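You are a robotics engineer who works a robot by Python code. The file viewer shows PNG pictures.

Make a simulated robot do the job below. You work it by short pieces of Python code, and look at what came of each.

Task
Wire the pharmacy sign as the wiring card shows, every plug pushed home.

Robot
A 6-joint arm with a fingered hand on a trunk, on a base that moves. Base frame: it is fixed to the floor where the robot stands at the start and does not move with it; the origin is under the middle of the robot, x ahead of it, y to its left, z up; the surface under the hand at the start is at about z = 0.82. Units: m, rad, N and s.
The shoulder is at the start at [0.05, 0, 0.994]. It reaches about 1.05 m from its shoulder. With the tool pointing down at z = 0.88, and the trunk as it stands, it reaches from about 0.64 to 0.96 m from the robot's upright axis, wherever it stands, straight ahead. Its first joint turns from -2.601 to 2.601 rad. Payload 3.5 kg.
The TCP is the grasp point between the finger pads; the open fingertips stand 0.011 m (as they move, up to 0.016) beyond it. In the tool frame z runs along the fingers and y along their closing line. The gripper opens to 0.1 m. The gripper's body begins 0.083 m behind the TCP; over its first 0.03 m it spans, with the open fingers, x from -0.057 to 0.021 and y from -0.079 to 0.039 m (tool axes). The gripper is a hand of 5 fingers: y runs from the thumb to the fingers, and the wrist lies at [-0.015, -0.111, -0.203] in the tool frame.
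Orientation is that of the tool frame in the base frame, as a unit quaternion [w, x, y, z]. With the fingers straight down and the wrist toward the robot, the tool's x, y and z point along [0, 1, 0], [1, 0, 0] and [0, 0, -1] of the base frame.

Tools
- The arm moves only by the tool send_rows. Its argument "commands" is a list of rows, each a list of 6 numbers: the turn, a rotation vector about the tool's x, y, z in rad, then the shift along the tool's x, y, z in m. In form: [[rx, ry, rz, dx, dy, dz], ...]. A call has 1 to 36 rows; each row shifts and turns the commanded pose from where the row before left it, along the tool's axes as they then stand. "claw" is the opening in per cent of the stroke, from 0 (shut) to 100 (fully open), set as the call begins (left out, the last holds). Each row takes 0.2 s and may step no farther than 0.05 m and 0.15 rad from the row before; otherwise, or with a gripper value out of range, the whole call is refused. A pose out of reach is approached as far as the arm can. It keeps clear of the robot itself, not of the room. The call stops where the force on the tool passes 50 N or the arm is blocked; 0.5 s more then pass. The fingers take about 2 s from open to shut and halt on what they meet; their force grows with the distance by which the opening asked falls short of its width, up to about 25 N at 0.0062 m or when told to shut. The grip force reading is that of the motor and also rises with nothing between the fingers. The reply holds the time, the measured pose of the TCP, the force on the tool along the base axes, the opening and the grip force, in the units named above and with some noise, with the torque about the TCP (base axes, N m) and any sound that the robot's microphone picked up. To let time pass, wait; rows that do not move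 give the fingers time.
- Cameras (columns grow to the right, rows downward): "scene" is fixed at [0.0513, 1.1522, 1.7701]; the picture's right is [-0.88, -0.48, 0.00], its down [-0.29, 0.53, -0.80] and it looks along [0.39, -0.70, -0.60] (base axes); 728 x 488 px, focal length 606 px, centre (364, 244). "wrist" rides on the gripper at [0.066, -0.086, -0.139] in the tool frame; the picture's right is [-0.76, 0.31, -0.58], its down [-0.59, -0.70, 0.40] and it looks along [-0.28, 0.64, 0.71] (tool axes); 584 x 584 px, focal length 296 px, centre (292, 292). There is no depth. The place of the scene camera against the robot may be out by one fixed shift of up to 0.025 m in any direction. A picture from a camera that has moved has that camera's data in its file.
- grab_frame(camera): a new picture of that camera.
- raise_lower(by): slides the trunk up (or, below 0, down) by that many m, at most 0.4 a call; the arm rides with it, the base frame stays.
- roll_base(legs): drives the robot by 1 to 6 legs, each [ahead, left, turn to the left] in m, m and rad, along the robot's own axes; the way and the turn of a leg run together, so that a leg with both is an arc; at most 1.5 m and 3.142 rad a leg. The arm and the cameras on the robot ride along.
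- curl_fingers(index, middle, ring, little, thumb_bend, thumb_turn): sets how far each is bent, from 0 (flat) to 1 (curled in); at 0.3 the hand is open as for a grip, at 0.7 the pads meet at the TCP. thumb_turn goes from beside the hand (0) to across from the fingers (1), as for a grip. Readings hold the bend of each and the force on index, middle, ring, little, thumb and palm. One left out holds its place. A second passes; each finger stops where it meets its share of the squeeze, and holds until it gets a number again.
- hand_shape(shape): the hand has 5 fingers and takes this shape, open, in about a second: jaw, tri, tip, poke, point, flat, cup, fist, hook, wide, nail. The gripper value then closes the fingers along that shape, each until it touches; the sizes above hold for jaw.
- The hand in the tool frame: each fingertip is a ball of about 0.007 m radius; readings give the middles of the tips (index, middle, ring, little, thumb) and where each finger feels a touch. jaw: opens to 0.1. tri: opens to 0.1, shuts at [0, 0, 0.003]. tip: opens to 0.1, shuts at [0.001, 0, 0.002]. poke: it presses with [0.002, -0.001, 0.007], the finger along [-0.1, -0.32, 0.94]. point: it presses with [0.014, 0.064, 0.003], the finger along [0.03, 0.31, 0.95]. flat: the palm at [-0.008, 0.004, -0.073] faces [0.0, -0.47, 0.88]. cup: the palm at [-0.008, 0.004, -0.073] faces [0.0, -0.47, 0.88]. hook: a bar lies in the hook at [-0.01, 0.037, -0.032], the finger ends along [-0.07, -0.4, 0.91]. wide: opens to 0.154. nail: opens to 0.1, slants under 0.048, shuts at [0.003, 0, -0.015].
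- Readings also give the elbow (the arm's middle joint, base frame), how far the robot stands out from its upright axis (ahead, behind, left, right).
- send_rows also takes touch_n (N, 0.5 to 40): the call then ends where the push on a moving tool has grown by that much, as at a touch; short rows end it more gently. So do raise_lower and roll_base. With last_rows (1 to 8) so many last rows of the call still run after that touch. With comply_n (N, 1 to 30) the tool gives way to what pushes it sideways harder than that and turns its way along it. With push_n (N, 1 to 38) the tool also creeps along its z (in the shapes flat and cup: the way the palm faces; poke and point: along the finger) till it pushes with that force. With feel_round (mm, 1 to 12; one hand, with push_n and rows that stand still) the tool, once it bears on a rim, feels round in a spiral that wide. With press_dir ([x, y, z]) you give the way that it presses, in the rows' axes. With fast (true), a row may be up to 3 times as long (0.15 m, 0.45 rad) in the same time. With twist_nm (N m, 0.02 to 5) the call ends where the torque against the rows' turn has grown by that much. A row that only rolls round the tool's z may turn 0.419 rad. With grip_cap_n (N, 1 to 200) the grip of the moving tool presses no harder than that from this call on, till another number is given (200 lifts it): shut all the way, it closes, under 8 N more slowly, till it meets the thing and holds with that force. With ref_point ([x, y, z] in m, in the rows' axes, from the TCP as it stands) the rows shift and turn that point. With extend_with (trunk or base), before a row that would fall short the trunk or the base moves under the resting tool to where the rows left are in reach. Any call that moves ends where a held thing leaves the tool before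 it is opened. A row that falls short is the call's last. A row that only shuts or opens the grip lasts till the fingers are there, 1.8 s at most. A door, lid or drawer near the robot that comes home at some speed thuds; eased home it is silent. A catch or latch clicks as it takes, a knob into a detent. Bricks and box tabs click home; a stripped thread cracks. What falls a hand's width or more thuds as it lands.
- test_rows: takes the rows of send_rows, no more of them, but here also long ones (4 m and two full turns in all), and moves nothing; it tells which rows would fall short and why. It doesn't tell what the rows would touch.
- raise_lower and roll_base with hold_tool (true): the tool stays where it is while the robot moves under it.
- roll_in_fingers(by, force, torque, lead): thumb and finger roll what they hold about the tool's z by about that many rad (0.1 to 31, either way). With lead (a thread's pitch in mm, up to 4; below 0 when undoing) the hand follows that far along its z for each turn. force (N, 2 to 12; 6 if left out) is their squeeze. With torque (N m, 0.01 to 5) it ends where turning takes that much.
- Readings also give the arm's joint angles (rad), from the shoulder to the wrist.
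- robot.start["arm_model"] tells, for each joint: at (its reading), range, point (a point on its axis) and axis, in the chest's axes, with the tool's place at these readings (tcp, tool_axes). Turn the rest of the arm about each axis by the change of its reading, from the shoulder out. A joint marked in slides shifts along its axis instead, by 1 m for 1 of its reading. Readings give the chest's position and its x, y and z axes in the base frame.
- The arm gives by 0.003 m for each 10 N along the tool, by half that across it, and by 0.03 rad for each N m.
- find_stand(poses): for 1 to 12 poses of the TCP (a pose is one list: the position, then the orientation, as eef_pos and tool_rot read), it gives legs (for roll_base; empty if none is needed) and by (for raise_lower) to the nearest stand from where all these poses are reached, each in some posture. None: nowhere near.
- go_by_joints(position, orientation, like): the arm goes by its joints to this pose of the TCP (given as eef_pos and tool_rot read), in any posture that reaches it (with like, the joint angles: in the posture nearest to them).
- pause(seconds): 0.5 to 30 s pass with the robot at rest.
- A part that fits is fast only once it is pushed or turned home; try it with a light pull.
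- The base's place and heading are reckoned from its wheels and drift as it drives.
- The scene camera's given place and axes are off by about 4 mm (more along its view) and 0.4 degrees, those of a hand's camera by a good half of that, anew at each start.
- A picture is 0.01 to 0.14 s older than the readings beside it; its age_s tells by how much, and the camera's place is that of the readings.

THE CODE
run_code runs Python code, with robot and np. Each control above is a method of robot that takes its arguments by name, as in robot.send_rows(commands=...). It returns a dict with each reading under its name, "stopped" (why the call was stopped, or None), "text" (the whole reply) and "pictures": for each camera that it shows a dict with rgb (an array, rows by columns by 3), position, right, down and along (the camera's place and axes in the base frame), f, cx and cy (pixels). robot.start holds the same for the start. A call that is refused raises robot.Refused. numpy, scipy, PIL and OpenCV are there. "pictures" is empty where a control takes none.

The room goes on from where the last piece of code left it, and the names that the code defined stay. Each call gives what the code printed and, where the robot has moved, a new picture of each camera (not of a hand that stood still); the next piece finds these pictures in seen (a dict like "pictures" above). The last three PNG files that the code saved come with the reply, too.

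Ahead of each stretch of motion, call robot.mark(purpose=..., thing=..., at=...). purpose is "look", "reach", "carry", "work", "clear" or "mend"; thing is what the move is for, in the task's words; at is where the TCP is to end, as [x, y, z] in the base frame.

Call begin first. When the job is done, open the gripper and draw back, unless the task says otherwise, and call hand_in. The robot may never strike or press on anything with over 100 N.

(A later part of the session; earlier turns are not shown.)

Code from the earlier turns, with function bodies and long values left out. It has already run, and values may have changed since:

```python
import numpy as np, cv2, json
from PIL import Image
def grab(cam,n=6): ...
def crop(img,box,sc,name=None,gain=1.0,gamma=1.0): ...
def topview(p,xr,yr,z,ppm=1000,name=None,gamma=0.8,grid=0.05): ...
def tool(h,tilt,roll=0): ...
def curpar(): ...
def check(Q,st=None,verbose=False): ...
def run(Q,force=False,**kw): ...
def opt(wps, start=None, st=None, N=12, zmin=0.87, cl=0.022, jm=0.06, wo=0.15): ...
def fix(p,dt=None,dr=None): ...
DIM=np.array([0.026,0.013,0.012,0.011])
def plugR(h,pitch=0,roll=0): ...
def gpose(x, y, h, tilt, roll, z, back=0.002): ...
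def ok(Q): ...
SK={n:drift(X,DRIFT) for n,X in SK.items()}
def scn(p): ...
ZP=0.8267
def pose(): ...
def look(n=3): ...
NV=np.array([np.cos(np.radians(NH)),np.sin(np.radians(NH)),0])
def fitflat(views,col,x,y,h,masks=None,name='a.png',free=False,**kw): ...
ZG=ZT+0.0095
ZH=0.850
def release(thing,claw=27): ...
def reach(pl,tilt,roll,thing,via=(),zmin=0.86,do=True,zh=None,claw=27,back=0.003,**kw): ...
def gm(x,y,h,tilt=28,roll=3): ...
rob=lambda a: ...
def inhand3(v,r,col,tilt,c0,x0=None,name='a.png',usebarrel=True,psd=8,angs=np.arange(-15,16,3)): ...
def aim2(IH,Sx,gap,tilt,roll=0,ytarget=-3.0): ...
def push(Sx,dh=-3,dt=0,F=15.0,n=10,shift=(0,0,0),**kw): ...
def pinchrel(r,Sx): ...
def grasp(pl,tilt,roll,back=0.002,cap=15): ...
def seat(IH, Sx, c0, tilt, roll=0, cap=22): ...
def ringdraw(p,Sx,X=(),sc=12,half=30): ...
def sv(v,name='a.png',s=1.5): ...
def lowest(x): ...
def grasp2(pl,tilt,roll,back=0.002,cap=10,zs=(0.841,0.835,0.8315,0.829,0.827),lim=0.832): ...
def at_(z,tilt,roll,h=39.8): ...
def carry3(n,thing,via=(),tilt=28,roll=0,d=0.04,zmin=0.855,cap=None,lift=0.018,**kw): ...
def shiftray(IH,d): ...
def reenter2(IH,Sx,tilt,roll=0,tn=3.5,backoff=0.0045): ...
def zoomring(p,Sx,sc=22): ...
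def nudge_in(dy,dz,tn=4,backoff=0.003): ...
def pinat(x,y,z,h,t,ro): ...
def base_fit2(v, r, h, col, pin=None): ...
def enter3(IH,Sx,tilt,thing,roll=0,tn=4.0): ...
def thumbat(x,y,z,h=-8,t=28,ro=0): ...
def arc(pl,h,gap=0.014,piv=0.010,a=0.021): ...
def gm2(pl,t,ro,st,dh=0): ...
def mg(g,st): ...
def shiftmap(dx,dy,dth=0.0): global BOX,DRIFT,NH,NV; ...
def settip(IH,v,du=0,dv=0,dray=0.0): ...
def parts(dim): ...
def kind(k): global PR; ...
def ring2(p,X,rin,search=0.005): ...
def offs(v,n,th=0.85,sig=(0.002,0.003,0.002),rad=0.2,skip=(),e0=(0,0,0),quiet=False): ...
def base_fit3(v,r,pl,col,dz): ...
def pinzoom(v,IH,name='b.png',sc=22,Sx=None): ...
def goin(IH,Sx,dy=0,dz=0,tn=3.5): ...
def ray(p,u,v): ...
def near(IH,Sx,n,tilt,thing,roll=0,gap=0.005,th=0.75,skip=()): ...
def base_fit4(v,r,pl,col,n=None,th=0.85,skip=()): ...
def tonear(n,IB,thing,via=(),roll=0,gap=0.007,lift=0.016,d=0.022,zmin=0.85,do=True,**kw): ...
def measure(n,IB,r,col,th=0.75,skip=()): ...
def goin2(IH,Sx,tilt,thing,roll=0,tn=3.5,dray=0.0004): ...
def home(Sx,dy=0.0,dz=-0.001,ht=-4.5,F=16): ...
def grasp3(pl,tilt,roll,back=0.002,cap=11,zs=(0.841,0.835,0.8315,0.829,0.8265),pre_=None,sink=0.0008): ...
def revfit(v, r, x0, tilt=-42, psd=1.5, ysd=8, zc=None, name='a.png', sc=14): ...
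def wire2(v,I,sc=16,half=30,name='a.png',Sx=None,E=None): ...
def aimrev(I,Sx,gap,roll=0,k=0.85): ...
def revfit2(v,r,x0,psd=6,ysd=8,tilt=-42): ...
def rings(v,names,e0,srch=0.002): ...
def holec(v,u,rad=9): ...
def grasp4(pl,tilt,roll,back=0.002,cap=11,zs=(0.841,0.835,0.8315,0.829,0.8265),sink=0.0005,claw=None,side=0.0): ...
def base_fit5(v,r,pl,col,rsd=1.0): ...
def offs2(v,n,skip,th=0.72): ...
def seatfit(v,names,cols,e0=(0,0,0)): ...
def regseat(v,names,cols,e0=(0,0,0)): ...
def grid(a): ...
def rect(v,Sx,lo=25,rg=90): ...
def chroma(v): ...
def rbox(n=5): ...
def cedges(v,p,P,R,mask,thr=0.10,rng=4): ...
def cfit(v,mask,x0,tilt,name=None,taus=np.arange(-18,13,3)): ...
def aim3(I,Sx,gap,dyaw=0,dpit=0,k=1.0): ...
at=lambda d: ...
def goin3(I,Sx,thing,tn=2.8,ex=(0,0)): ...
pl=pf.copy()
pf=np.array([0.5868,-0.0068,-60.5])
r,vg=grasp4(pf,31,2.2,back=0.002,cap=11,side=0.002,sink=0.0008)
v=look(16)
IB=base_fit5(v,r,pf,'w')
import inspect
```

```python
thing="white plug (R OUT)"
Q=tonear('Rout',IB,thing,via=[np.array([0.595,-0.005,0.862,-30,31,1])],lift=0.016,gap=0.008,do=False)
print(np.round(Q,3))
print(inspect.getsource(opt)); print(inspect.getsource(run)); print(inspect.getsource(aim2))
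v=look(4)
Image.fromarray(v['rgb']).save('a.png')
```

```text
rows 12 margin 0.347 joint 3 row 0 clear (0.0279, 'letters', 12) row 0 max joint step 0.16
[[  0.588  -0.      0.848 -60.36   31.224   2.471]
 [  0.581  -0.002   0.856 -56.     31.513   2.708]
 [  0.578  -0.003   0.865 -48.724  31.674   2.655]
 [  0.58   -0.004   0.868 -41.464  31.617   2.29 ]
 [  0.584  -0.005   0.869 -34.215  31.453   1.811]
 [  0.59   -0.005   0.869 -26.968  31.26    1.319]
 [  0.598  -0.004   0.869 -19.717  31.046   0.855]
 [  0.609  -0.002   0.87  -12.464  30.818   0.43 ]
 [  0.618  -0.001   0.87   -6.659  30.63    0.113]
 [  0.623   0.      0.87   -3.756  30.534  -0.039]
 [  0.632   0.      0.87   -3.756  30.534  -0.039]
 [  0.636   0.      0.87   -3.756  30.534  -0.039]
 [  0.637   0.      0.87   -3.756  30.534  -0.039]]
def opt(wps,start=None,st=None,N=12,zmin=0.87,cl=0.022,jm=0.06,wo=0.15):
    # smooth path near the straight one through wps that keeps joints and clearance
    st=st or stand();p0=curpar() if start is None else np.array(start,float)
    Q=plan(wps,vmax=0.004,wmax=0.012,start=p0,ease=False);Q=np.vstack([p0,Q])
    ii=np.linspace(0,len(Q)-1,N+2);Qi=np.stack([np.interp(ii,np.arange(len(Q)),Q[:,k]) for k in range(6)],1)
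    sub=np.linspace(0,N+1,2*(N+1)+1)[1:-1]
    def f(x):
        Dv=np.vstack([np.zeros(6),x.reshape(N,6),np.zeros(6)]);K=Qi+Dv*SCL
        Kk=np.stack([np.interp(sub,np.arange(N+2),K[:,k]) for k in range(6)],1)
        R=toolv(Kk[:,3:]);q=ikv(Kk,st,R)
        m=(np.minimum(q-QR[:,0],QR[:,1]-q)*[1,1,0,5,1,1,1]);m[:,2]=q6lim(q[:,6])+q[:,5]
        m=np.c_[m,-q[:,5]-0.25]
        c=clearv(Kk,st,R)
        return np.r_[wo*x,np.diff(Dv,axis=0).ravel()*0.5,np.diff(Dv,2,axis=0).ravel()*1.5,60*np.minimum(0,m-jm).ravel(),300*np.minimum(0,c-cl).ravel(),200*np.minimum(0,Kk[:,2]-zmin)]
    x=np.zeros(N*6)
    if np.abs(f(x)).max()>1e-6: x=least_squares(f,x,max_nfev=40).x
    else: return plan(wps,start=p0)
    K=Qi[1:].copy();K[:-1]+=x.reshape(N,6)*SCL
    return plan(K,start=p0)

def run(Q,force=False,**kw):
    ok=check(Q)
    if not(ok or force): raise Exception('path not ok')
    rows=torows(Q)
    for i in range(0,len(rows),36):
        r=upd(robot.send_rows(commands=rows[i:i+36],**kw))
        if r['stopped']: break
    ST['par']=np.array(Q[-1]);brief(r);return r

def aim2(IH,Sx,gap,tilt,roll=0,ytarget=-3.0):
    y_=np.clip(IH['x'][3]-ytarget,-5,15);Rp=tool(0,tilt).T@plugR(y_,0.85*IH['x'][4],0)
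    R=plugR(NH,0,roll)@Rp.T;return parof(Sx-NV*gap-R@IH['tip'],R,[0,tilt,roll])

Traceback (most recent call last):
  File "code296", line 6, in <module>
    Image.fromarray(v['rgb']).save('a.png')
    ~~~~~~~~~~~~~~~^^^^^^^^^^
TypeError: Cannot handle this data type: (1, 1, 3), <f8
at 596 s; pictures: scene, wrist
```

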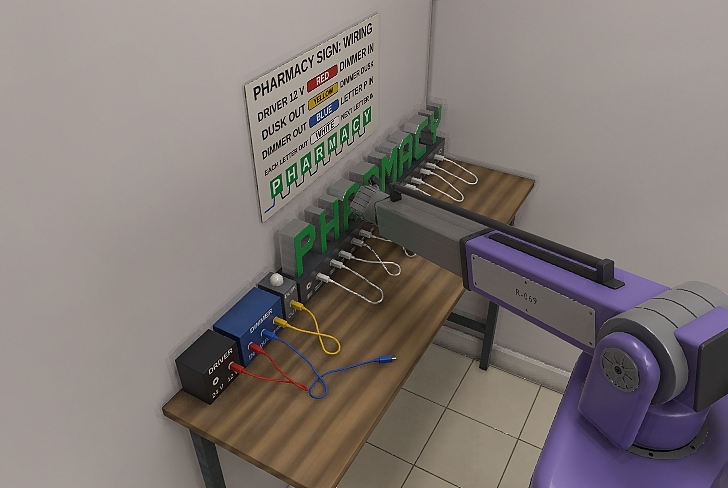

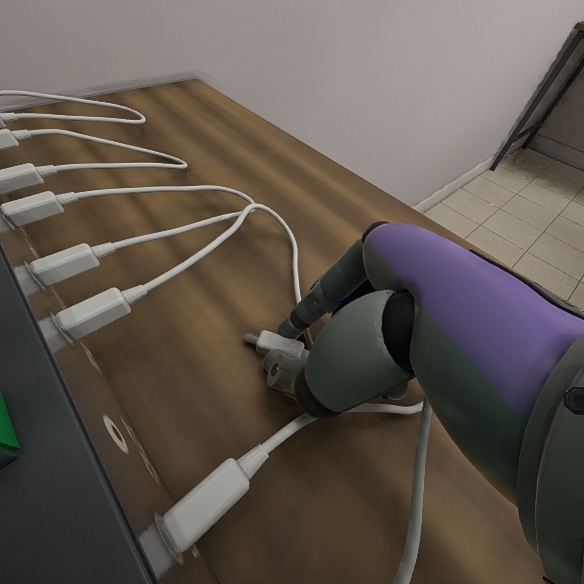

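```python
r=tonear('Rout',IB,thing,via=[np.array([0.595,-0.005,0.862,-30,31,1])],lift=0.016,gap=0.008)
v=look(20)
crop(v['rgb'],(150,230,380,460),4,name='c.png',gamma=0.8)
IH=inhand3(v,r,'w',IB['tilt'],IB['x'][:3],x0=IB['x'],usebarrel=False,psd=5);IH['tilt']=IB['tilt']
e=regseat(v,['Aout','Rin','Min','Mout'],'wwww')
```

```text
rows 12 margin 0.347 joint 3 row 0 clear (0.0279, 'letters', 12) row 0 max joint step 0.16
rows 13 margin 0.254 joint 3 row 0 clear (0.0139, 'letters', 13) row 0 max joint step 0.16
t 599.1 stop: None | pose [0.6349 0.0006 0.8712] [-3.8 30.2  0.2] F [1.5, -0.1, 0.0] gap 0.0066 grip 5.4 ff 5.2 5.2 {}
[[0.0005, 0.007, 0.003], None, None, None, [-0.0002, -0.0052, 0.0029]] [0.0015, 0.0121, 0.0026] [-0.0004, -0.0115, 0.0023]
in hand c [0.8 1.1 6.5] ypr [-0.8 -0.8 -5.6] contacts [[-2.0, -6.2, 2.2], [-2.8, 5.9, 3.1]] tip [20.5  1.4 18.9]
scan {-15: np.float64(15.4), -12: np.float64(8.9), -9: np.float64(4.9), -6: np.float64(2.2), -3: np.float64(1.1), 0: np.float64(0.6), 3: np.float64(0.0), 6: np.float64(0.9), 9: np.float64(3.0), 12: np.float64(5.7), 15: np.float64(10.5)}
  final c [0.8 1.  6.5] ypr [ 0.3  1.3 -6.1] pitch sd 3.4 tip [20.9  0.9 18.2]
Aout [ 2.8 -0.1  0.4] [-0.5 -0.1  5.1] [ 0.19  0.05 -0.98]
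Rin [2.1 0.2 0.4] [-0.6  0.3 -4.6] [ 0.18 -0.3  -0.94]
Min [1.9 0.4 0.1] [ -0.6   0.2 -18.5] [ 0.13 -0.68 -0.72]
Mout [2.1 0.3 0.2] [-0.6  0.7 23.7] [ 0.12 -0.76 -0.64]
offset [ 2.6 -0.  -0.1] [ 1.5  0.8 -0.7 -0.5 -1.1 -0.6 -0.7 -0.2]
at 599 s; pictures: scene, wrist, c.png, a.png
```

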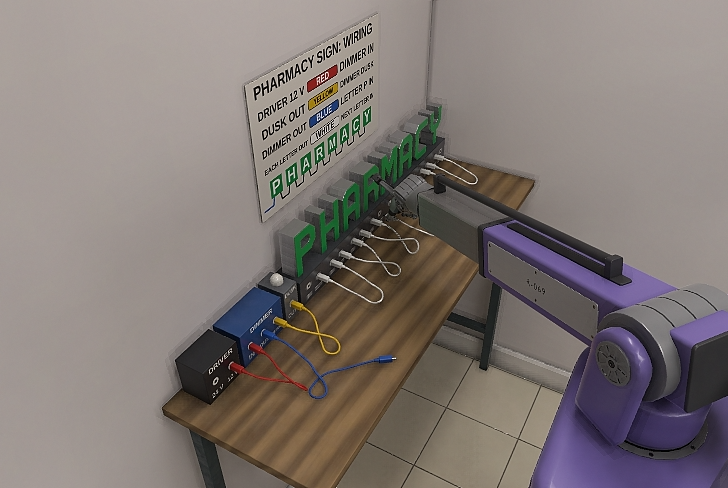

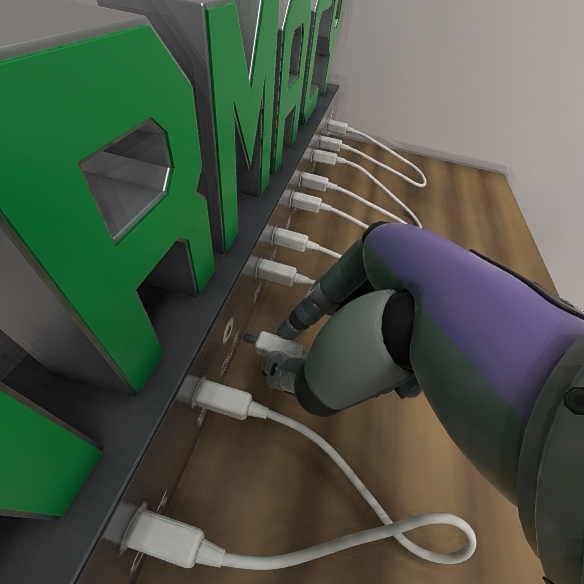

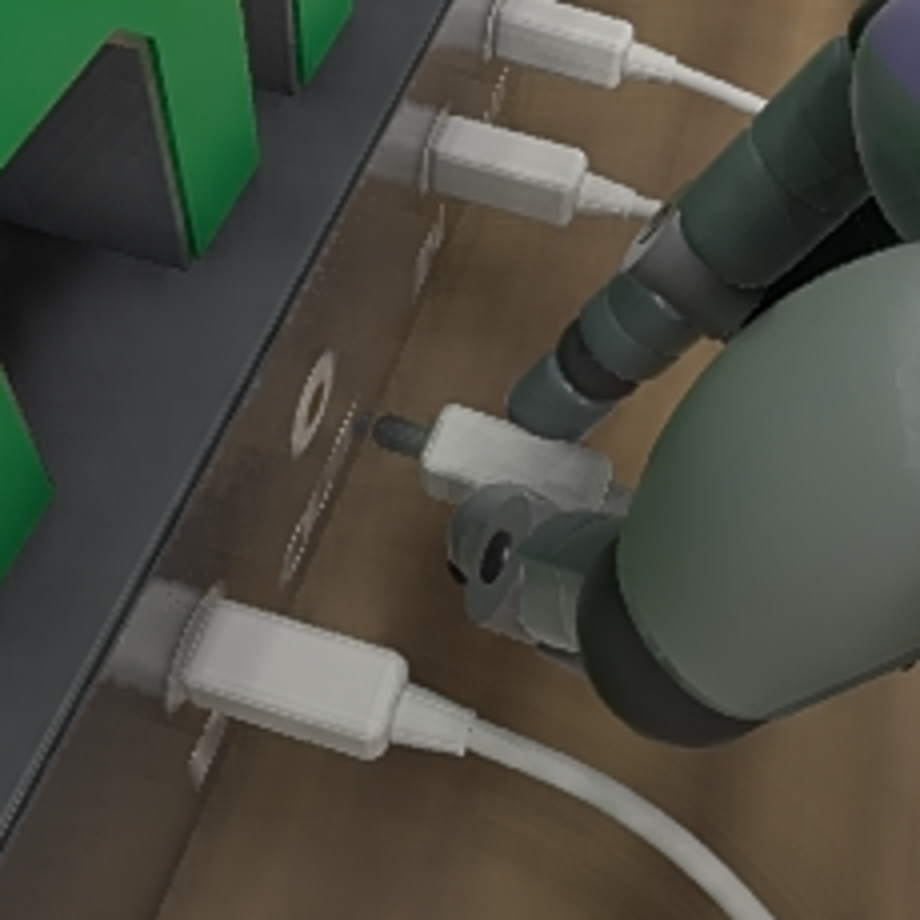

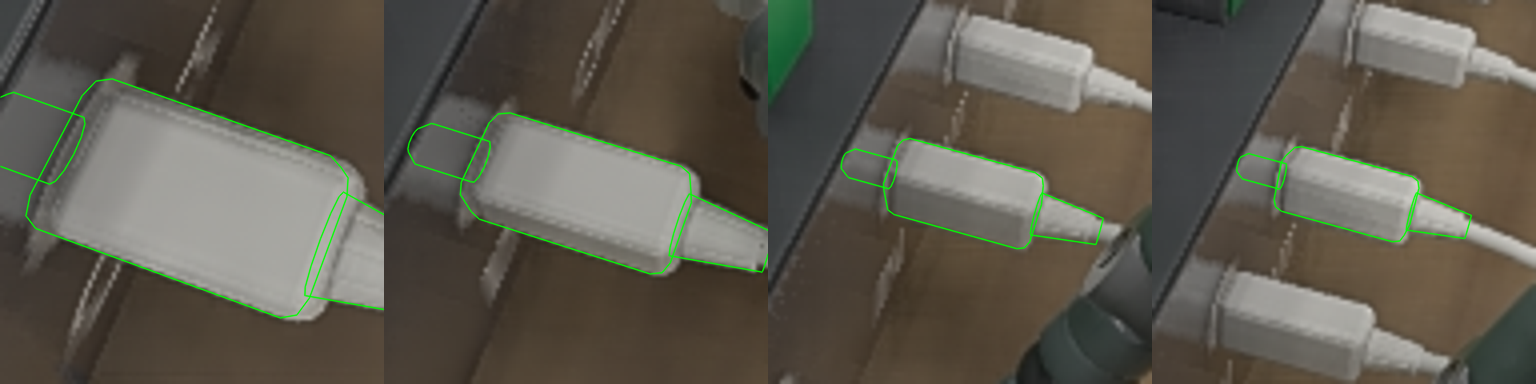

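```python
e2=offs2(v,'Rout',['Aout','Rin','Min','Mout','Ain','A2in'])
e3=offs(v,'Rout',th=0.7,rad=0.01,e0=e)
print(e,e2,e3)
Sx=SK['Rout']+e
pinzoom(v,IH,Sx=Sx);
Pt,Rt=pose();print('tip-S',np.round((Pt+Rt@IH['tip']-Sx)*1000,1))
```

```text
Rout offset mm [0.7 0.2 0.2] sd [0.5 1.  1.8] {'Rout': 0.94} rms 0.16
no rings
[ 0.0026 -0.     -0.0001] [0.0007 0.0002 0.0002] [0. 0. 0.]
tip-S [-11.8   1.   -0.2]
at 599 s; pictures: b.png
```

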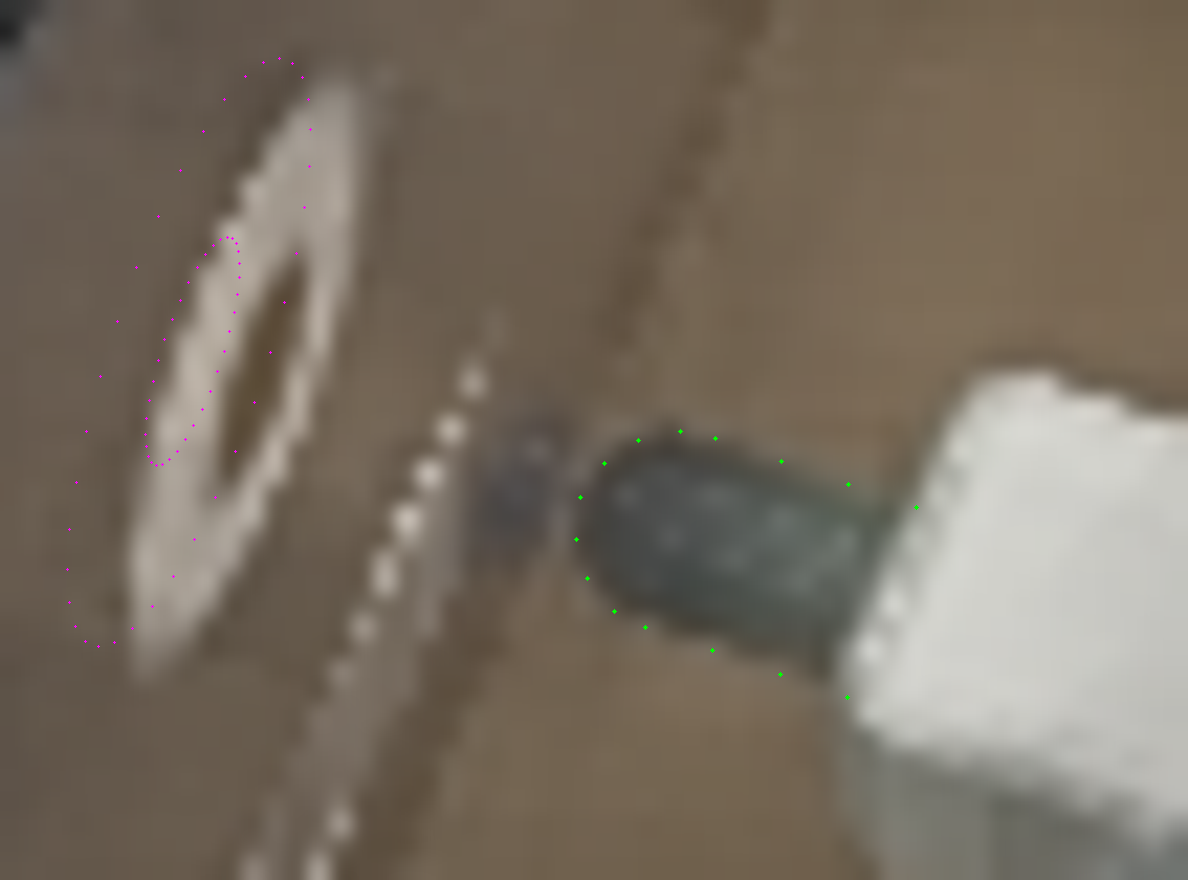

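```python
Sx=SK['Rout']+np.array([0.0007,0.0001,0.0000])
pinzoom(v,IH,Sx=Sx);
Pt,Rt=pose();print('tip-S',np.round((Pt+Rt@IH['tip']-Sx)*1000,1), 'axis',np.round(Rt@IH['R'][:,0],3),NV)
im=rect(v,Sx);Image.fromarray(np.asarray(im)).save('a.png')
```

```text
tip-S [-9.9  0.9 -0.3] axis [ 0.998 -0.06   0.005] [ 1.     -0.0087  0.    ]
grazing 14.09937405595032
at 599 s; pictures: b.png, a.png
```

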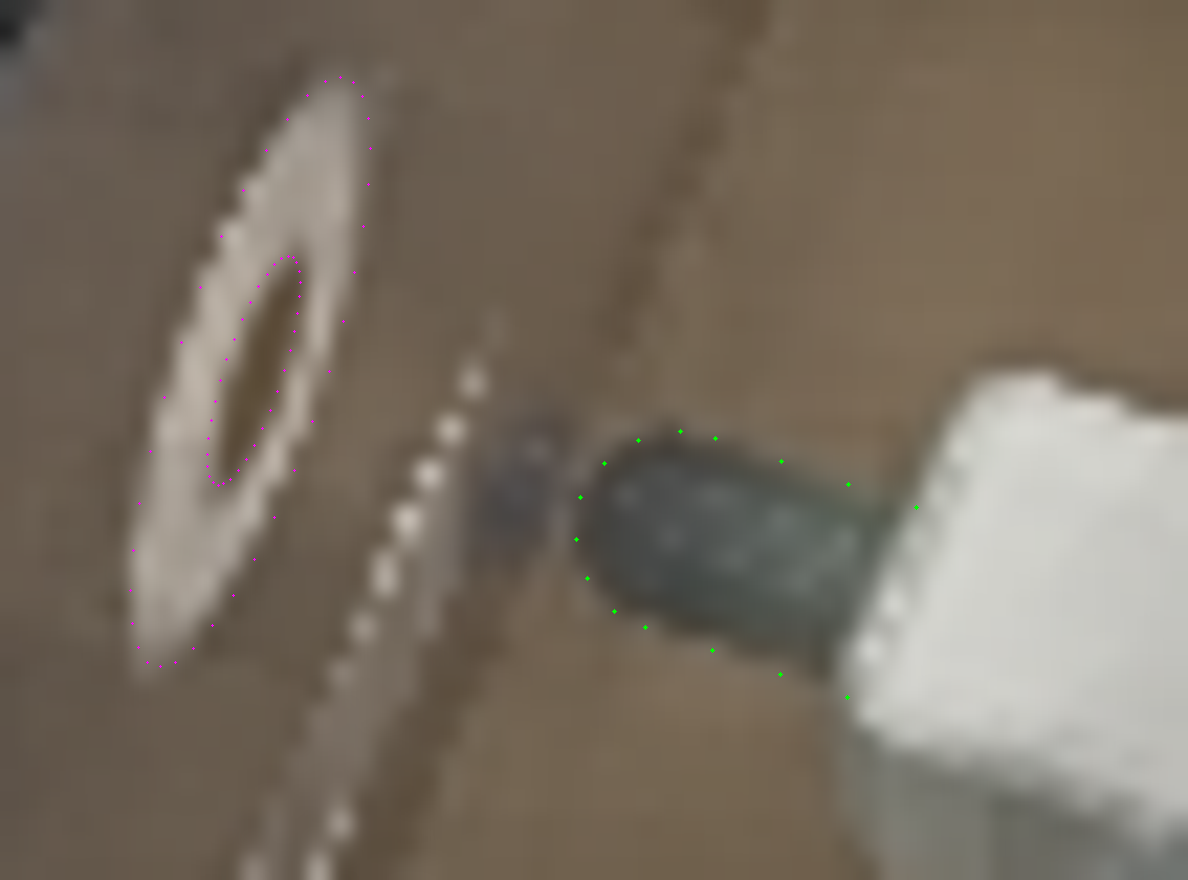

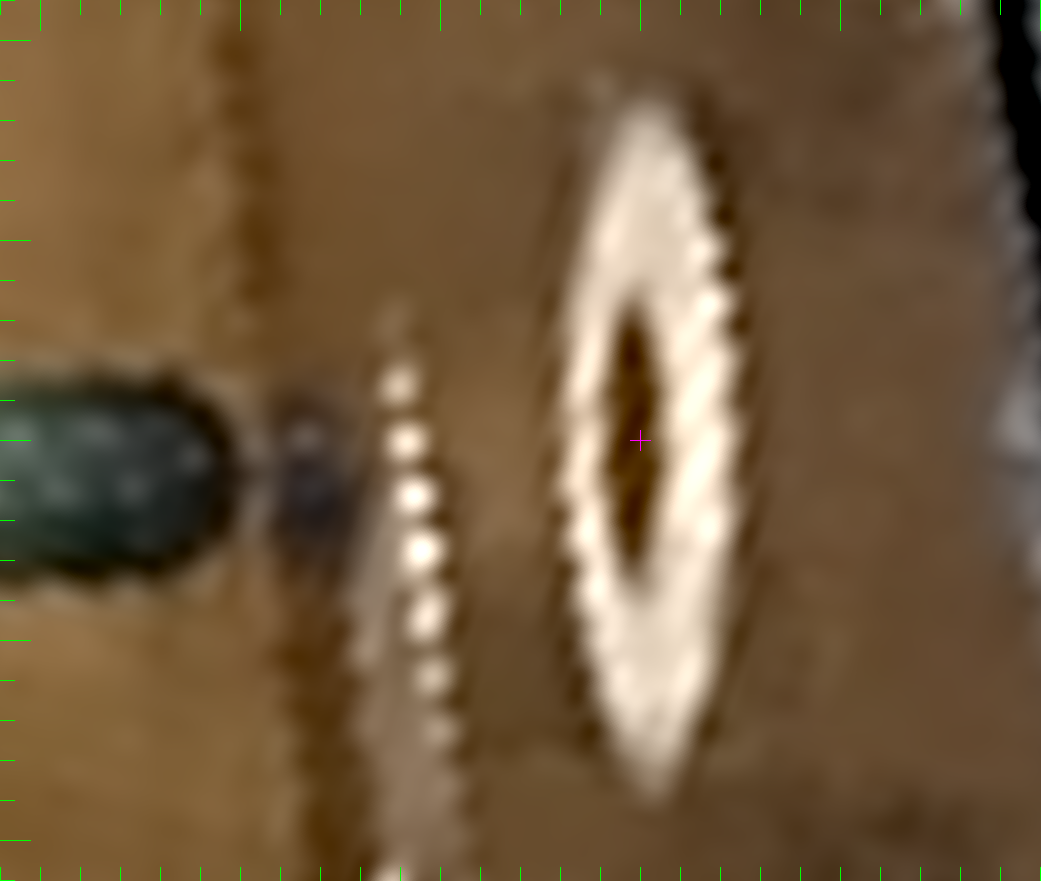

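```python
r,v=goin3(IH,Sx,thing)
im=rect(v,Sx);Image.fromarray(np.asarray(im)).save('a.png')
```

```text
rows 7 margin 0.489 joint 3 row 6 clear (0.0194, 'base', 2) row 6 max joint step 0.00
t 601.0 stop: stopped in row 7: the force on the tool changed by as much as was asked; the commanded pose now lies on the row's line, as far along as the tool got | pose [ 0.6477 -0.0011  0.8697] [-3.8 30.2  0.2] F [-2.1, -0.9, -0.3] gap 0.0093 grip 8.4 ff 7.3 7.6 {}
advance [12.8 -1.7 -1.5] depth mm 2.9 [[0.0011, 0.0081, 0.0035], None, None, None, [-0.0004, -0.0043, 0.0022]] [0.0015, 0.0121, 0.0026] [-0.0002, -0.0097, 0.0017]
grazing 10.302261608222388
at 601 s; pictures: scene, wrist, a.png
```

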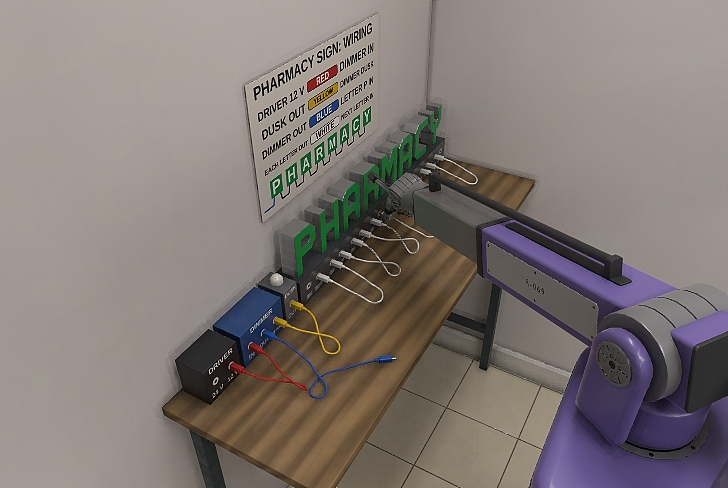

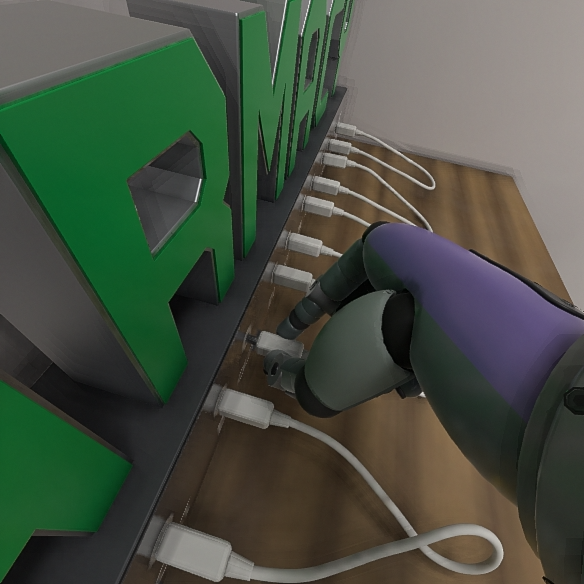

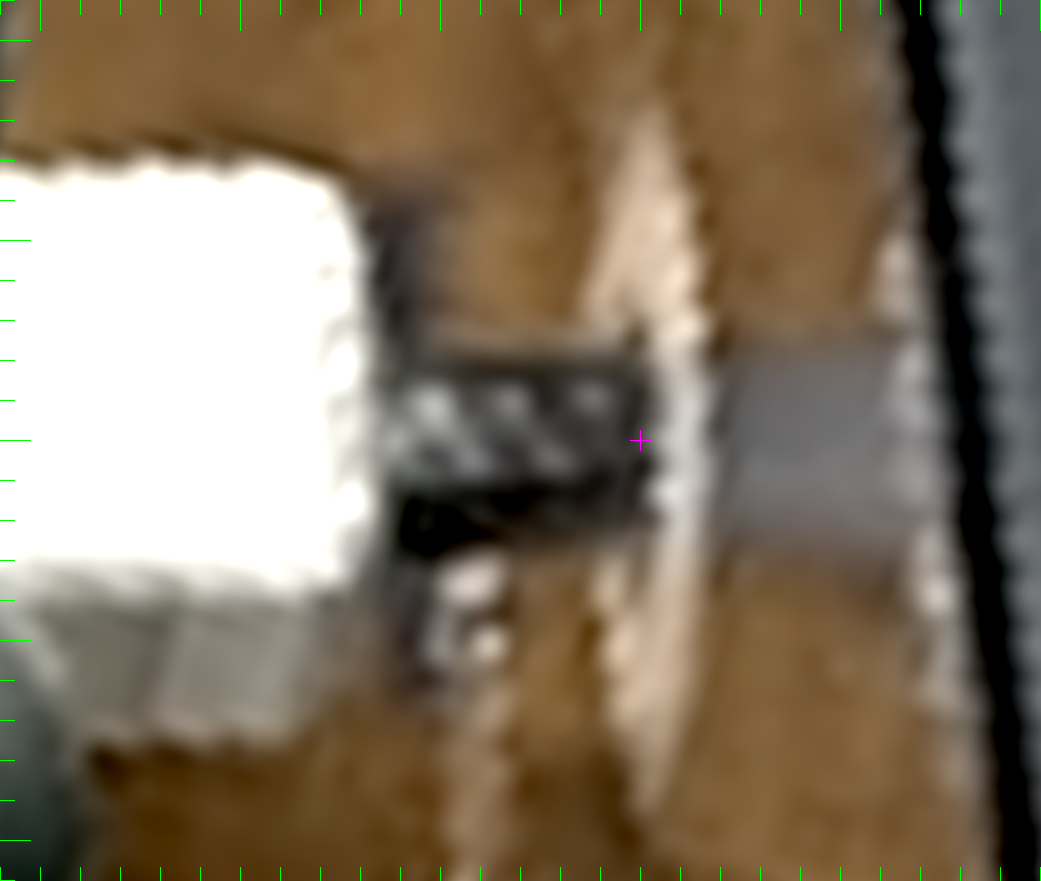

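```python
r,v,m=home(Sx,dy=0.0025,dz=-0.001,ht=-3.5)
print(r['text'][-400:])
```

```text
rows 10 margin 0.504 joint 3 row 0 clear (0.023, 'base', 2) row 2 max joint step 0.00
t 603.3 stop: None | pose [0.6564 0.0017 0.8692] [-3.8 30.2  0.1] F [-12.7, -2.6, 3.8] gap 0.0069 grip 22.0 ff 22.5 19.8 {'mean force': [-9.52, -2.05, 2.01], 'heard': 'snap'}
pinch-socket mm [-13.7   1.3   3.2]
[[0.0012, 0.0089, 0.0029], None, None, None, [-0.0011, -0.003, 0.0012]] [0.0015, 0.0121, 0.0026] [-0.0007, -0.008, 0.0021]
6, 0.0, 0.237, -0.525, -0.635, 1.508]
elbow: [0.4703, 0.1742, 1.0633]
joints allow a turn about the tool's z of: [1.047, -0.524]
trunk travel left (down, up): [-0.707, 0.003]
robot x, y, heading: [-0.0669, 0.5245, -0.004]
stands out: [0.739, 0.338, 0.31, 0.559]
chest position: [-0.0657, 0.5243, 1.2122]
chest axes: [[1.0, -0.0078, 0.0006], [0.0078, 1.0, 0.0004], [-0.0006, -0.0004, 1.0]]
heard: snap
at 603 s; pictures: scene, wrist, a.png
```

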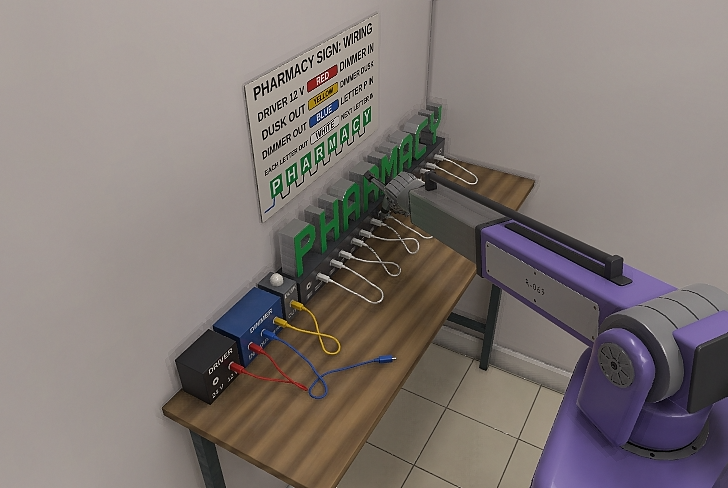

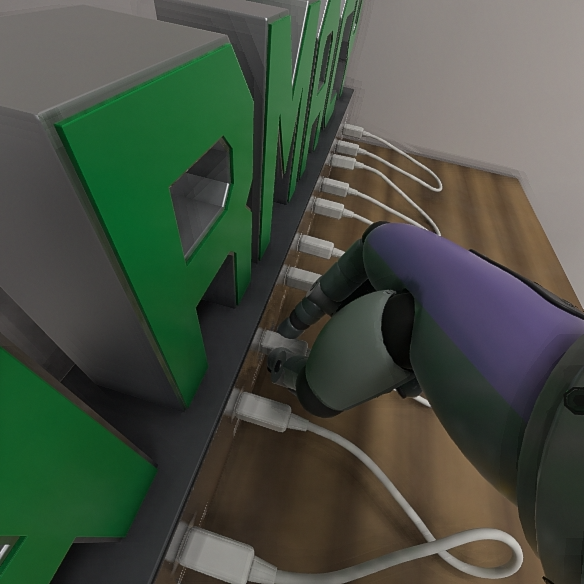

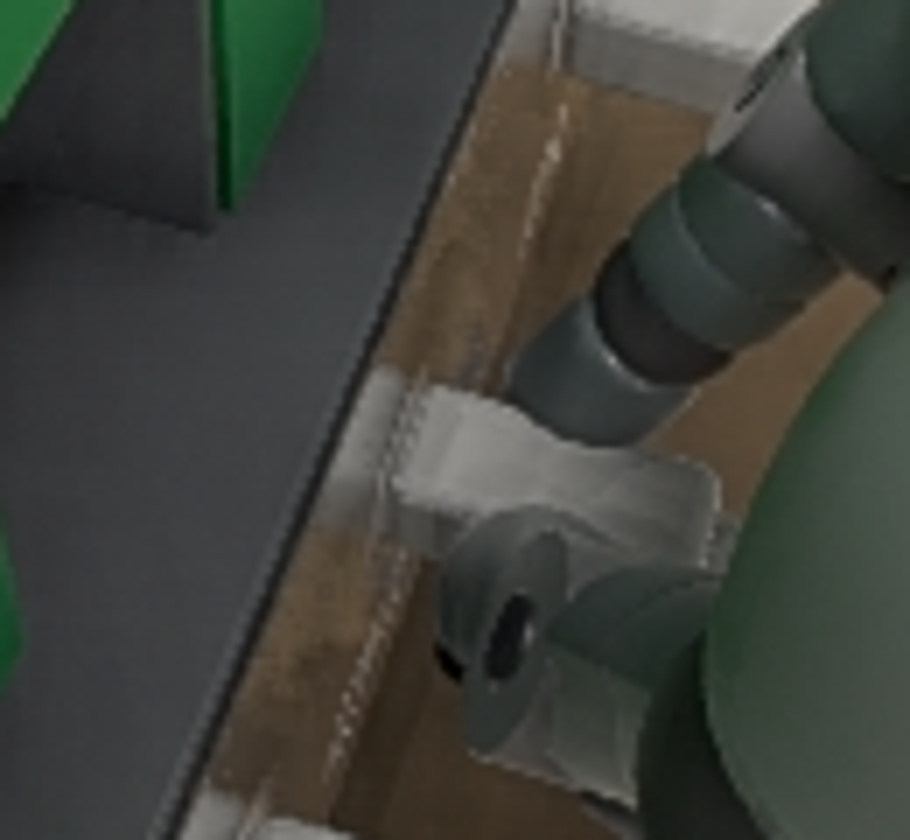

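```python
r=release(thing)
ps=scn(grab('scene',16))
topview(ps,(0.36,0.72),(0.26,0.66),ZP,2500,'a.png');
```

```text
t 606.8 stop: None | pose [0.6493 0.0008 0.8903] [-3.6 30.   0.1] F [0.7, -0.2, 0.4] gap 0.029 grip 0.1 ff 0.0 0.1 {}
at 607 s; pictures: scene, wrist, a.png
```

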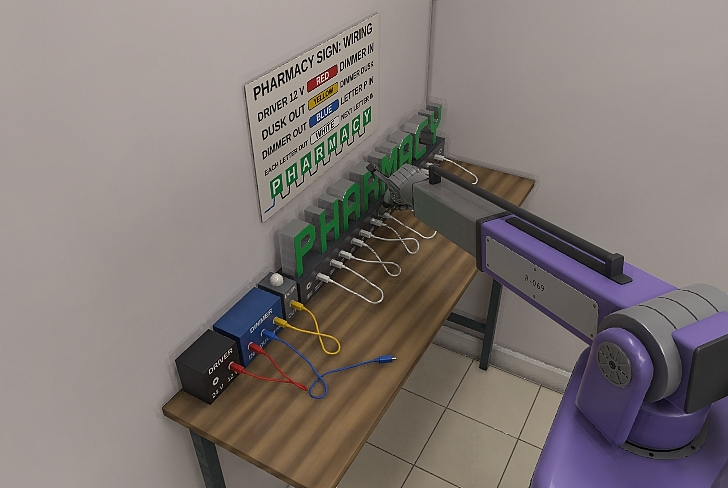

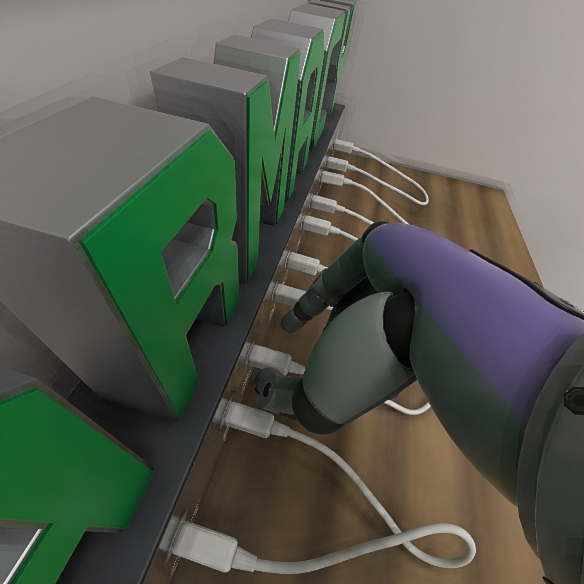

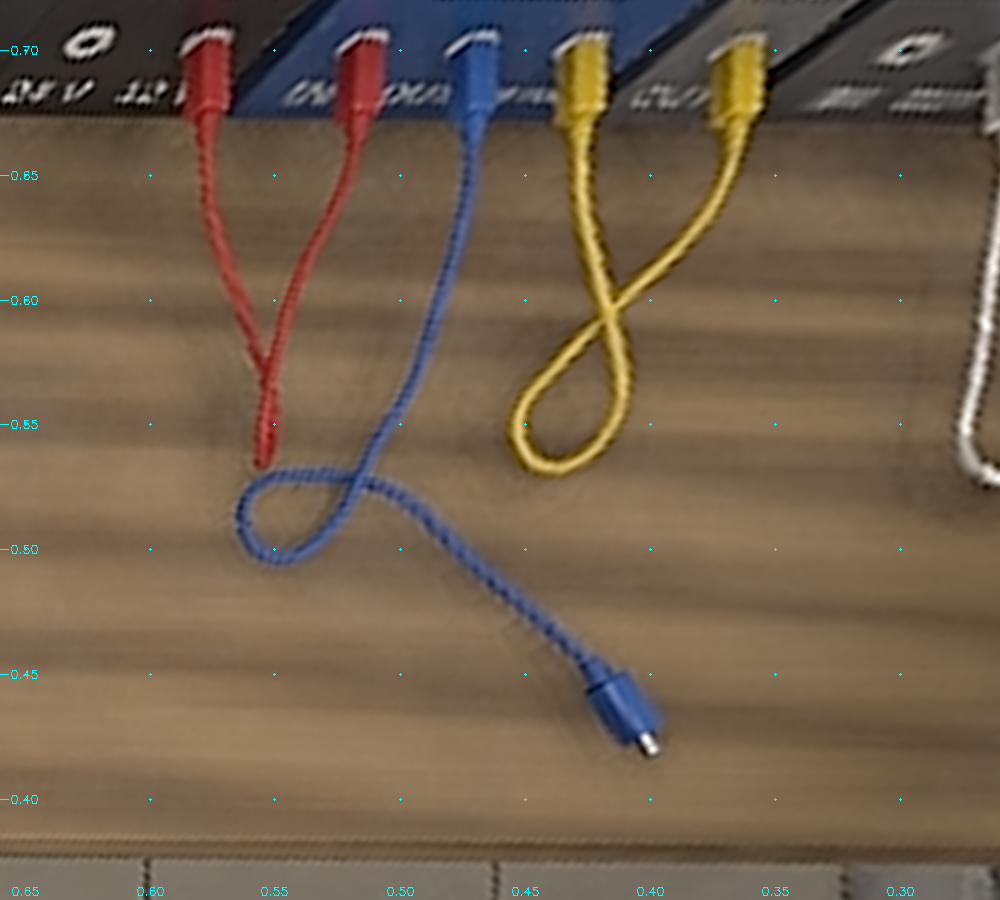

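```python
print(ZH,ZG,DIM)
B1=fitflat([ps],'b',0.437,0.411,-145)
print(B1)
print(gm(B1[0],B1[1],B1[2]+180,-42,2))
for tl in (-30,-35,-38,-42,-46): print(tl,gm(B1[0],B1[1],B1[2]+180,tl,2))
```

```text
0.85 0.8301999999999999 [0.0278 0.012  0.012  0.0094]
flat [0.437  0.411  0.8267] [-144.3    0.     0. ]
[   0.437     0.411  -144.2769]
 0.29  0.25/3 c0.016
-30  0.10  0.06/3 c0.022
-35  0.18  0.14/3 c0.020
-38  0.22  0.19/3 c0.018
-42  0.29  0.25/3 c0.016
-46  0.35  0.31/3 c0.014
at 607 s; pictures: a.png
```

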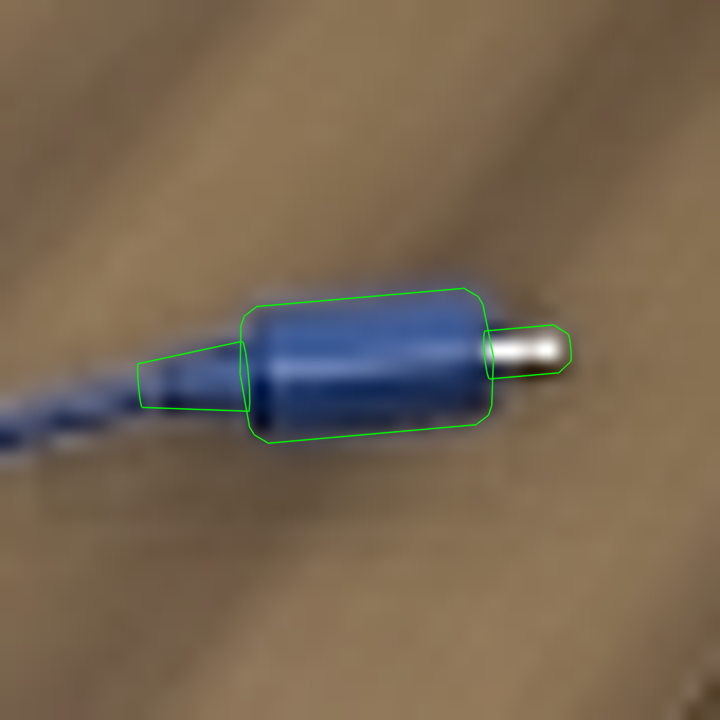

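```python
thing="blue plug (P IN)"
plr=np.array([B1[0],B1[1],B1[2]+180])
via=[np.array([0.60,0.04,0.915,0,18,0.5]),np.array([0.47,0.33,0.90,28,-32,2])]
Q=reach(plr,-42,2,thing,via=via,zmin=0.862,do=False,back=-0.002)
check(Q);ok(Q);print(np.round(Q[::2],3))
IRp=dict(x=np.array([0.0012,0.0048,0.0056,0,0,0]),tilt=-42);R_=tool(0,-42).T@plugR(180,0,0);IRp['R']=R_;IRp['tip']=IRp['x'][:3]+R_[:,0]*(DIM[0]/2+DIM[3])
g=aimrev(IRp,SK['Pin'],0.009);print(g)
a=gpose(*plr,-42,2,0.85,-0.002);b=g-np.r_[NV*0.014,0,0,0]
Q2=opt([np.array([0.50,0.36,0.87,100,-42,1]),b],start=a,zmin=0.845,cl=0.012)
check(np.vstack([Q2,g]),verbose=True)
```

```text
rows 14 margin 0.238 joint 3 row 11 clear (0.0364, 'table', 2) row 13 max joint step 0.12
[[  0.63    0.013   0.902  -2.477  25.723   0.273]
 [  0.58    0.068   0.915   2.625  11.558   0.706]
 [  0.544   0.136   0.913   9.272  -1.911   1.196]
 [  0.513   0.213   0.909  16.774 -14.839   1.654]
 [  0.484   0.293   0.904  24.466 -26.798   1.956]
 [  0.455   0.37    0.888  31.739 -37.114   2.   ]
 [  0.44    0.414   0.867  35.723 -42.      2.   ]]
[  0.6393   0.3265   0.8691 179.5    -42.       0.    ]
rows 21 margin 0.062 joint 3 row 8 clear (0.0266, 'base', 5) row 20 max joint step 0.53
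[  0.447   0.408   0.853  40.314 -41.917   2.238] [-0.1   1.19  0.    0.05 -0.91 -1.44  0.94] (0.0365, 'table', 2)
[  0.46    0.399   0.853  47.967 -41.779   2.633] [-0.08  1.19  0.    0.04 -0.94 -1.33  0.85] (0.0367, 'table', 2)
[  0.474   0.39    0.853  55.621 -41.64    3.027] [-0.06  1.19  0.    0.03 -0.96 -1.21  0.76] (0.0367, 'table', 2)
[  0.488   0.382   0.853  63.276 -41.503   3.414] [-0.04  1.18  0.    0.02 -0.98 -1.08  0.67] (0.0366, 'table', 2)
[  0.502   0.374   0.853  70.933 -41.368   3.78 ] [-0.01  1.18  0.    0.02 -0.98 -0.96  0.56] (0.0363, 'table', 2)
[  0.517   0.366   0.853  78.592 -41.239   4.113] [ 0.03  1.18  0.    0.02 -0.97 -0.83  0.45] (0.0358, 'table', 2)
[  0.53    0.36    0.852  86.253 -41.119   4.397] [ 0.07  1.18  0.    0.01 -0.94 -0.7   0.31] (0.0351, 'table', 2)
[  0.543   0.354   0.851  93.917 -41.018   4.564] [ 0.11  1.17  0.    0.01 -0.86 -0.57  0.14] (0.0343, 'table', 2)
[  0.554   0.349   0.851 101.58  -40.952   4.62 ] [ 0.16  1.17  0.    0.01 -0.72 -0.45 -0.1 ] (0.0339, 'table', 2)
[  0.563   0.345   0.851 109.24  -40.924   4.496] [ 0.21  1.18  0.    0.01 -0.47 -0.36 -0.45] (0.0343, 'table', 2)
[  0.57    0.341   0.852 116.892 -40.945   4.244] [ 0.25  1.18  0.    0.01 -0.06 -0.31 -0.96] (0.0354, 'table', 2)
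[  0.577   0.338   0.854 124.536 -41.009   3.856] [ 0.3   1.18  0.    0.02  0.38 -0.34 -1.49] (0.0372, 'table', 2)
[  0.583   0.336   0.856 132.173 -41.112   3.389] [ 0.35  1.19  0.    0.03  0.68 -0.43 -1.88] (0.0394, 'table', 2)
[  0.589   0.333   0.858 139.807 -41.233   2.882] [ 0.4   1.2   0.    0.04  0.85 -0.55 -2.13] (0.0417, 'table', 2)
[  0.595   0.331   0.86  147.439 -41.369   2.345] [ 0.44  1.21  0.    0.05  0.93 -0.68 -2.3 ] (0.044, 'table', 2)
[  0.602   0.33    0.862 155.071 -41.514   1.792] [ 0.47  1.23  0.    0.07  0.97 -0.82 -2.43] (0.0465, 'table', 2)
[  0.609   0.328   0.864 162.704 -41.663   1.233] [ 0.5   1.24  0.    0.09  0.99 -0.96 -2.52] (0.0475, 'base', 5)
[  0.616   0.327   0.867 170.337 -41.815   0.672] [ 0.52  1.26  0.    0.11  0.99 -1.09 -2.6 ] (0.044, 'base', 5)
[  0.622   0.327   0.868 176.446 -41.938   0.224] [ 0.53  1.27  0.    0.14  0.99 -1.19 -2.66] (0.041, 'base', 5)
[  0.625   0.327   0.869 179.5   -42.      0.   ] [ 0.53  1.27  0.    0.15  0.99 -1.24 -2.68] (0.0395, 'base', 5)
[  0.639   0.326   0.869 179.5   -42.      0.   ] [ 0.52  1.28  0.    0.16  0.99 -1.24 -2.67] (0.0266, 'base', 5)
at 607 s; pictures: scene, wrist
```

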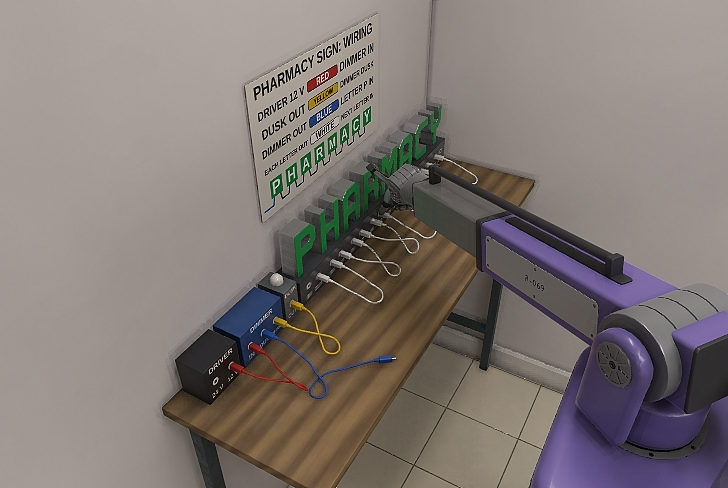

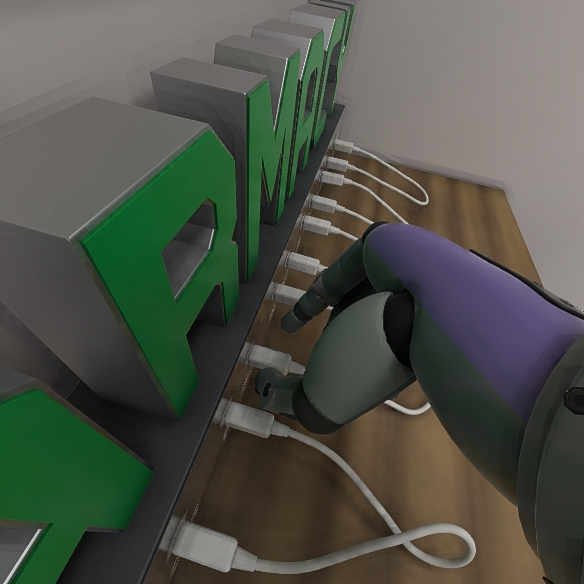

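```python
r=reach(plr,-42,2,thing,via=via,zmin=0.862,back=-0.002)
v=look(12)
B1b=fitflat([fix(v)],'b',*B1)
crop(v['rgb'],(200,260,380,440),5,name='b.png',gamma=0.8);
```

```text
rows 14 margin 0.238 joint 3 row 11 clear (0.0364, 'table', 2) row 13 max joint step 0.12
rows 14 margin 0.238 joint 3 row 11 clear (0.0364, 'table', 2) row 13 max joint step 0.12
t 610.6 stop: None | pose [0.4406 0.4132 0.852 ] [ 35.9 -41.9   1.8] F [0.1, 0.3, 0.5] gap 0.0291 grip 0.1 ff 0.1 0.1 {}
flat [0.4378 0.4109 0.8265] [-142.6   -0.3    0. ]
at 611 s; pictures: scene, wrist, a.png, b.png
```

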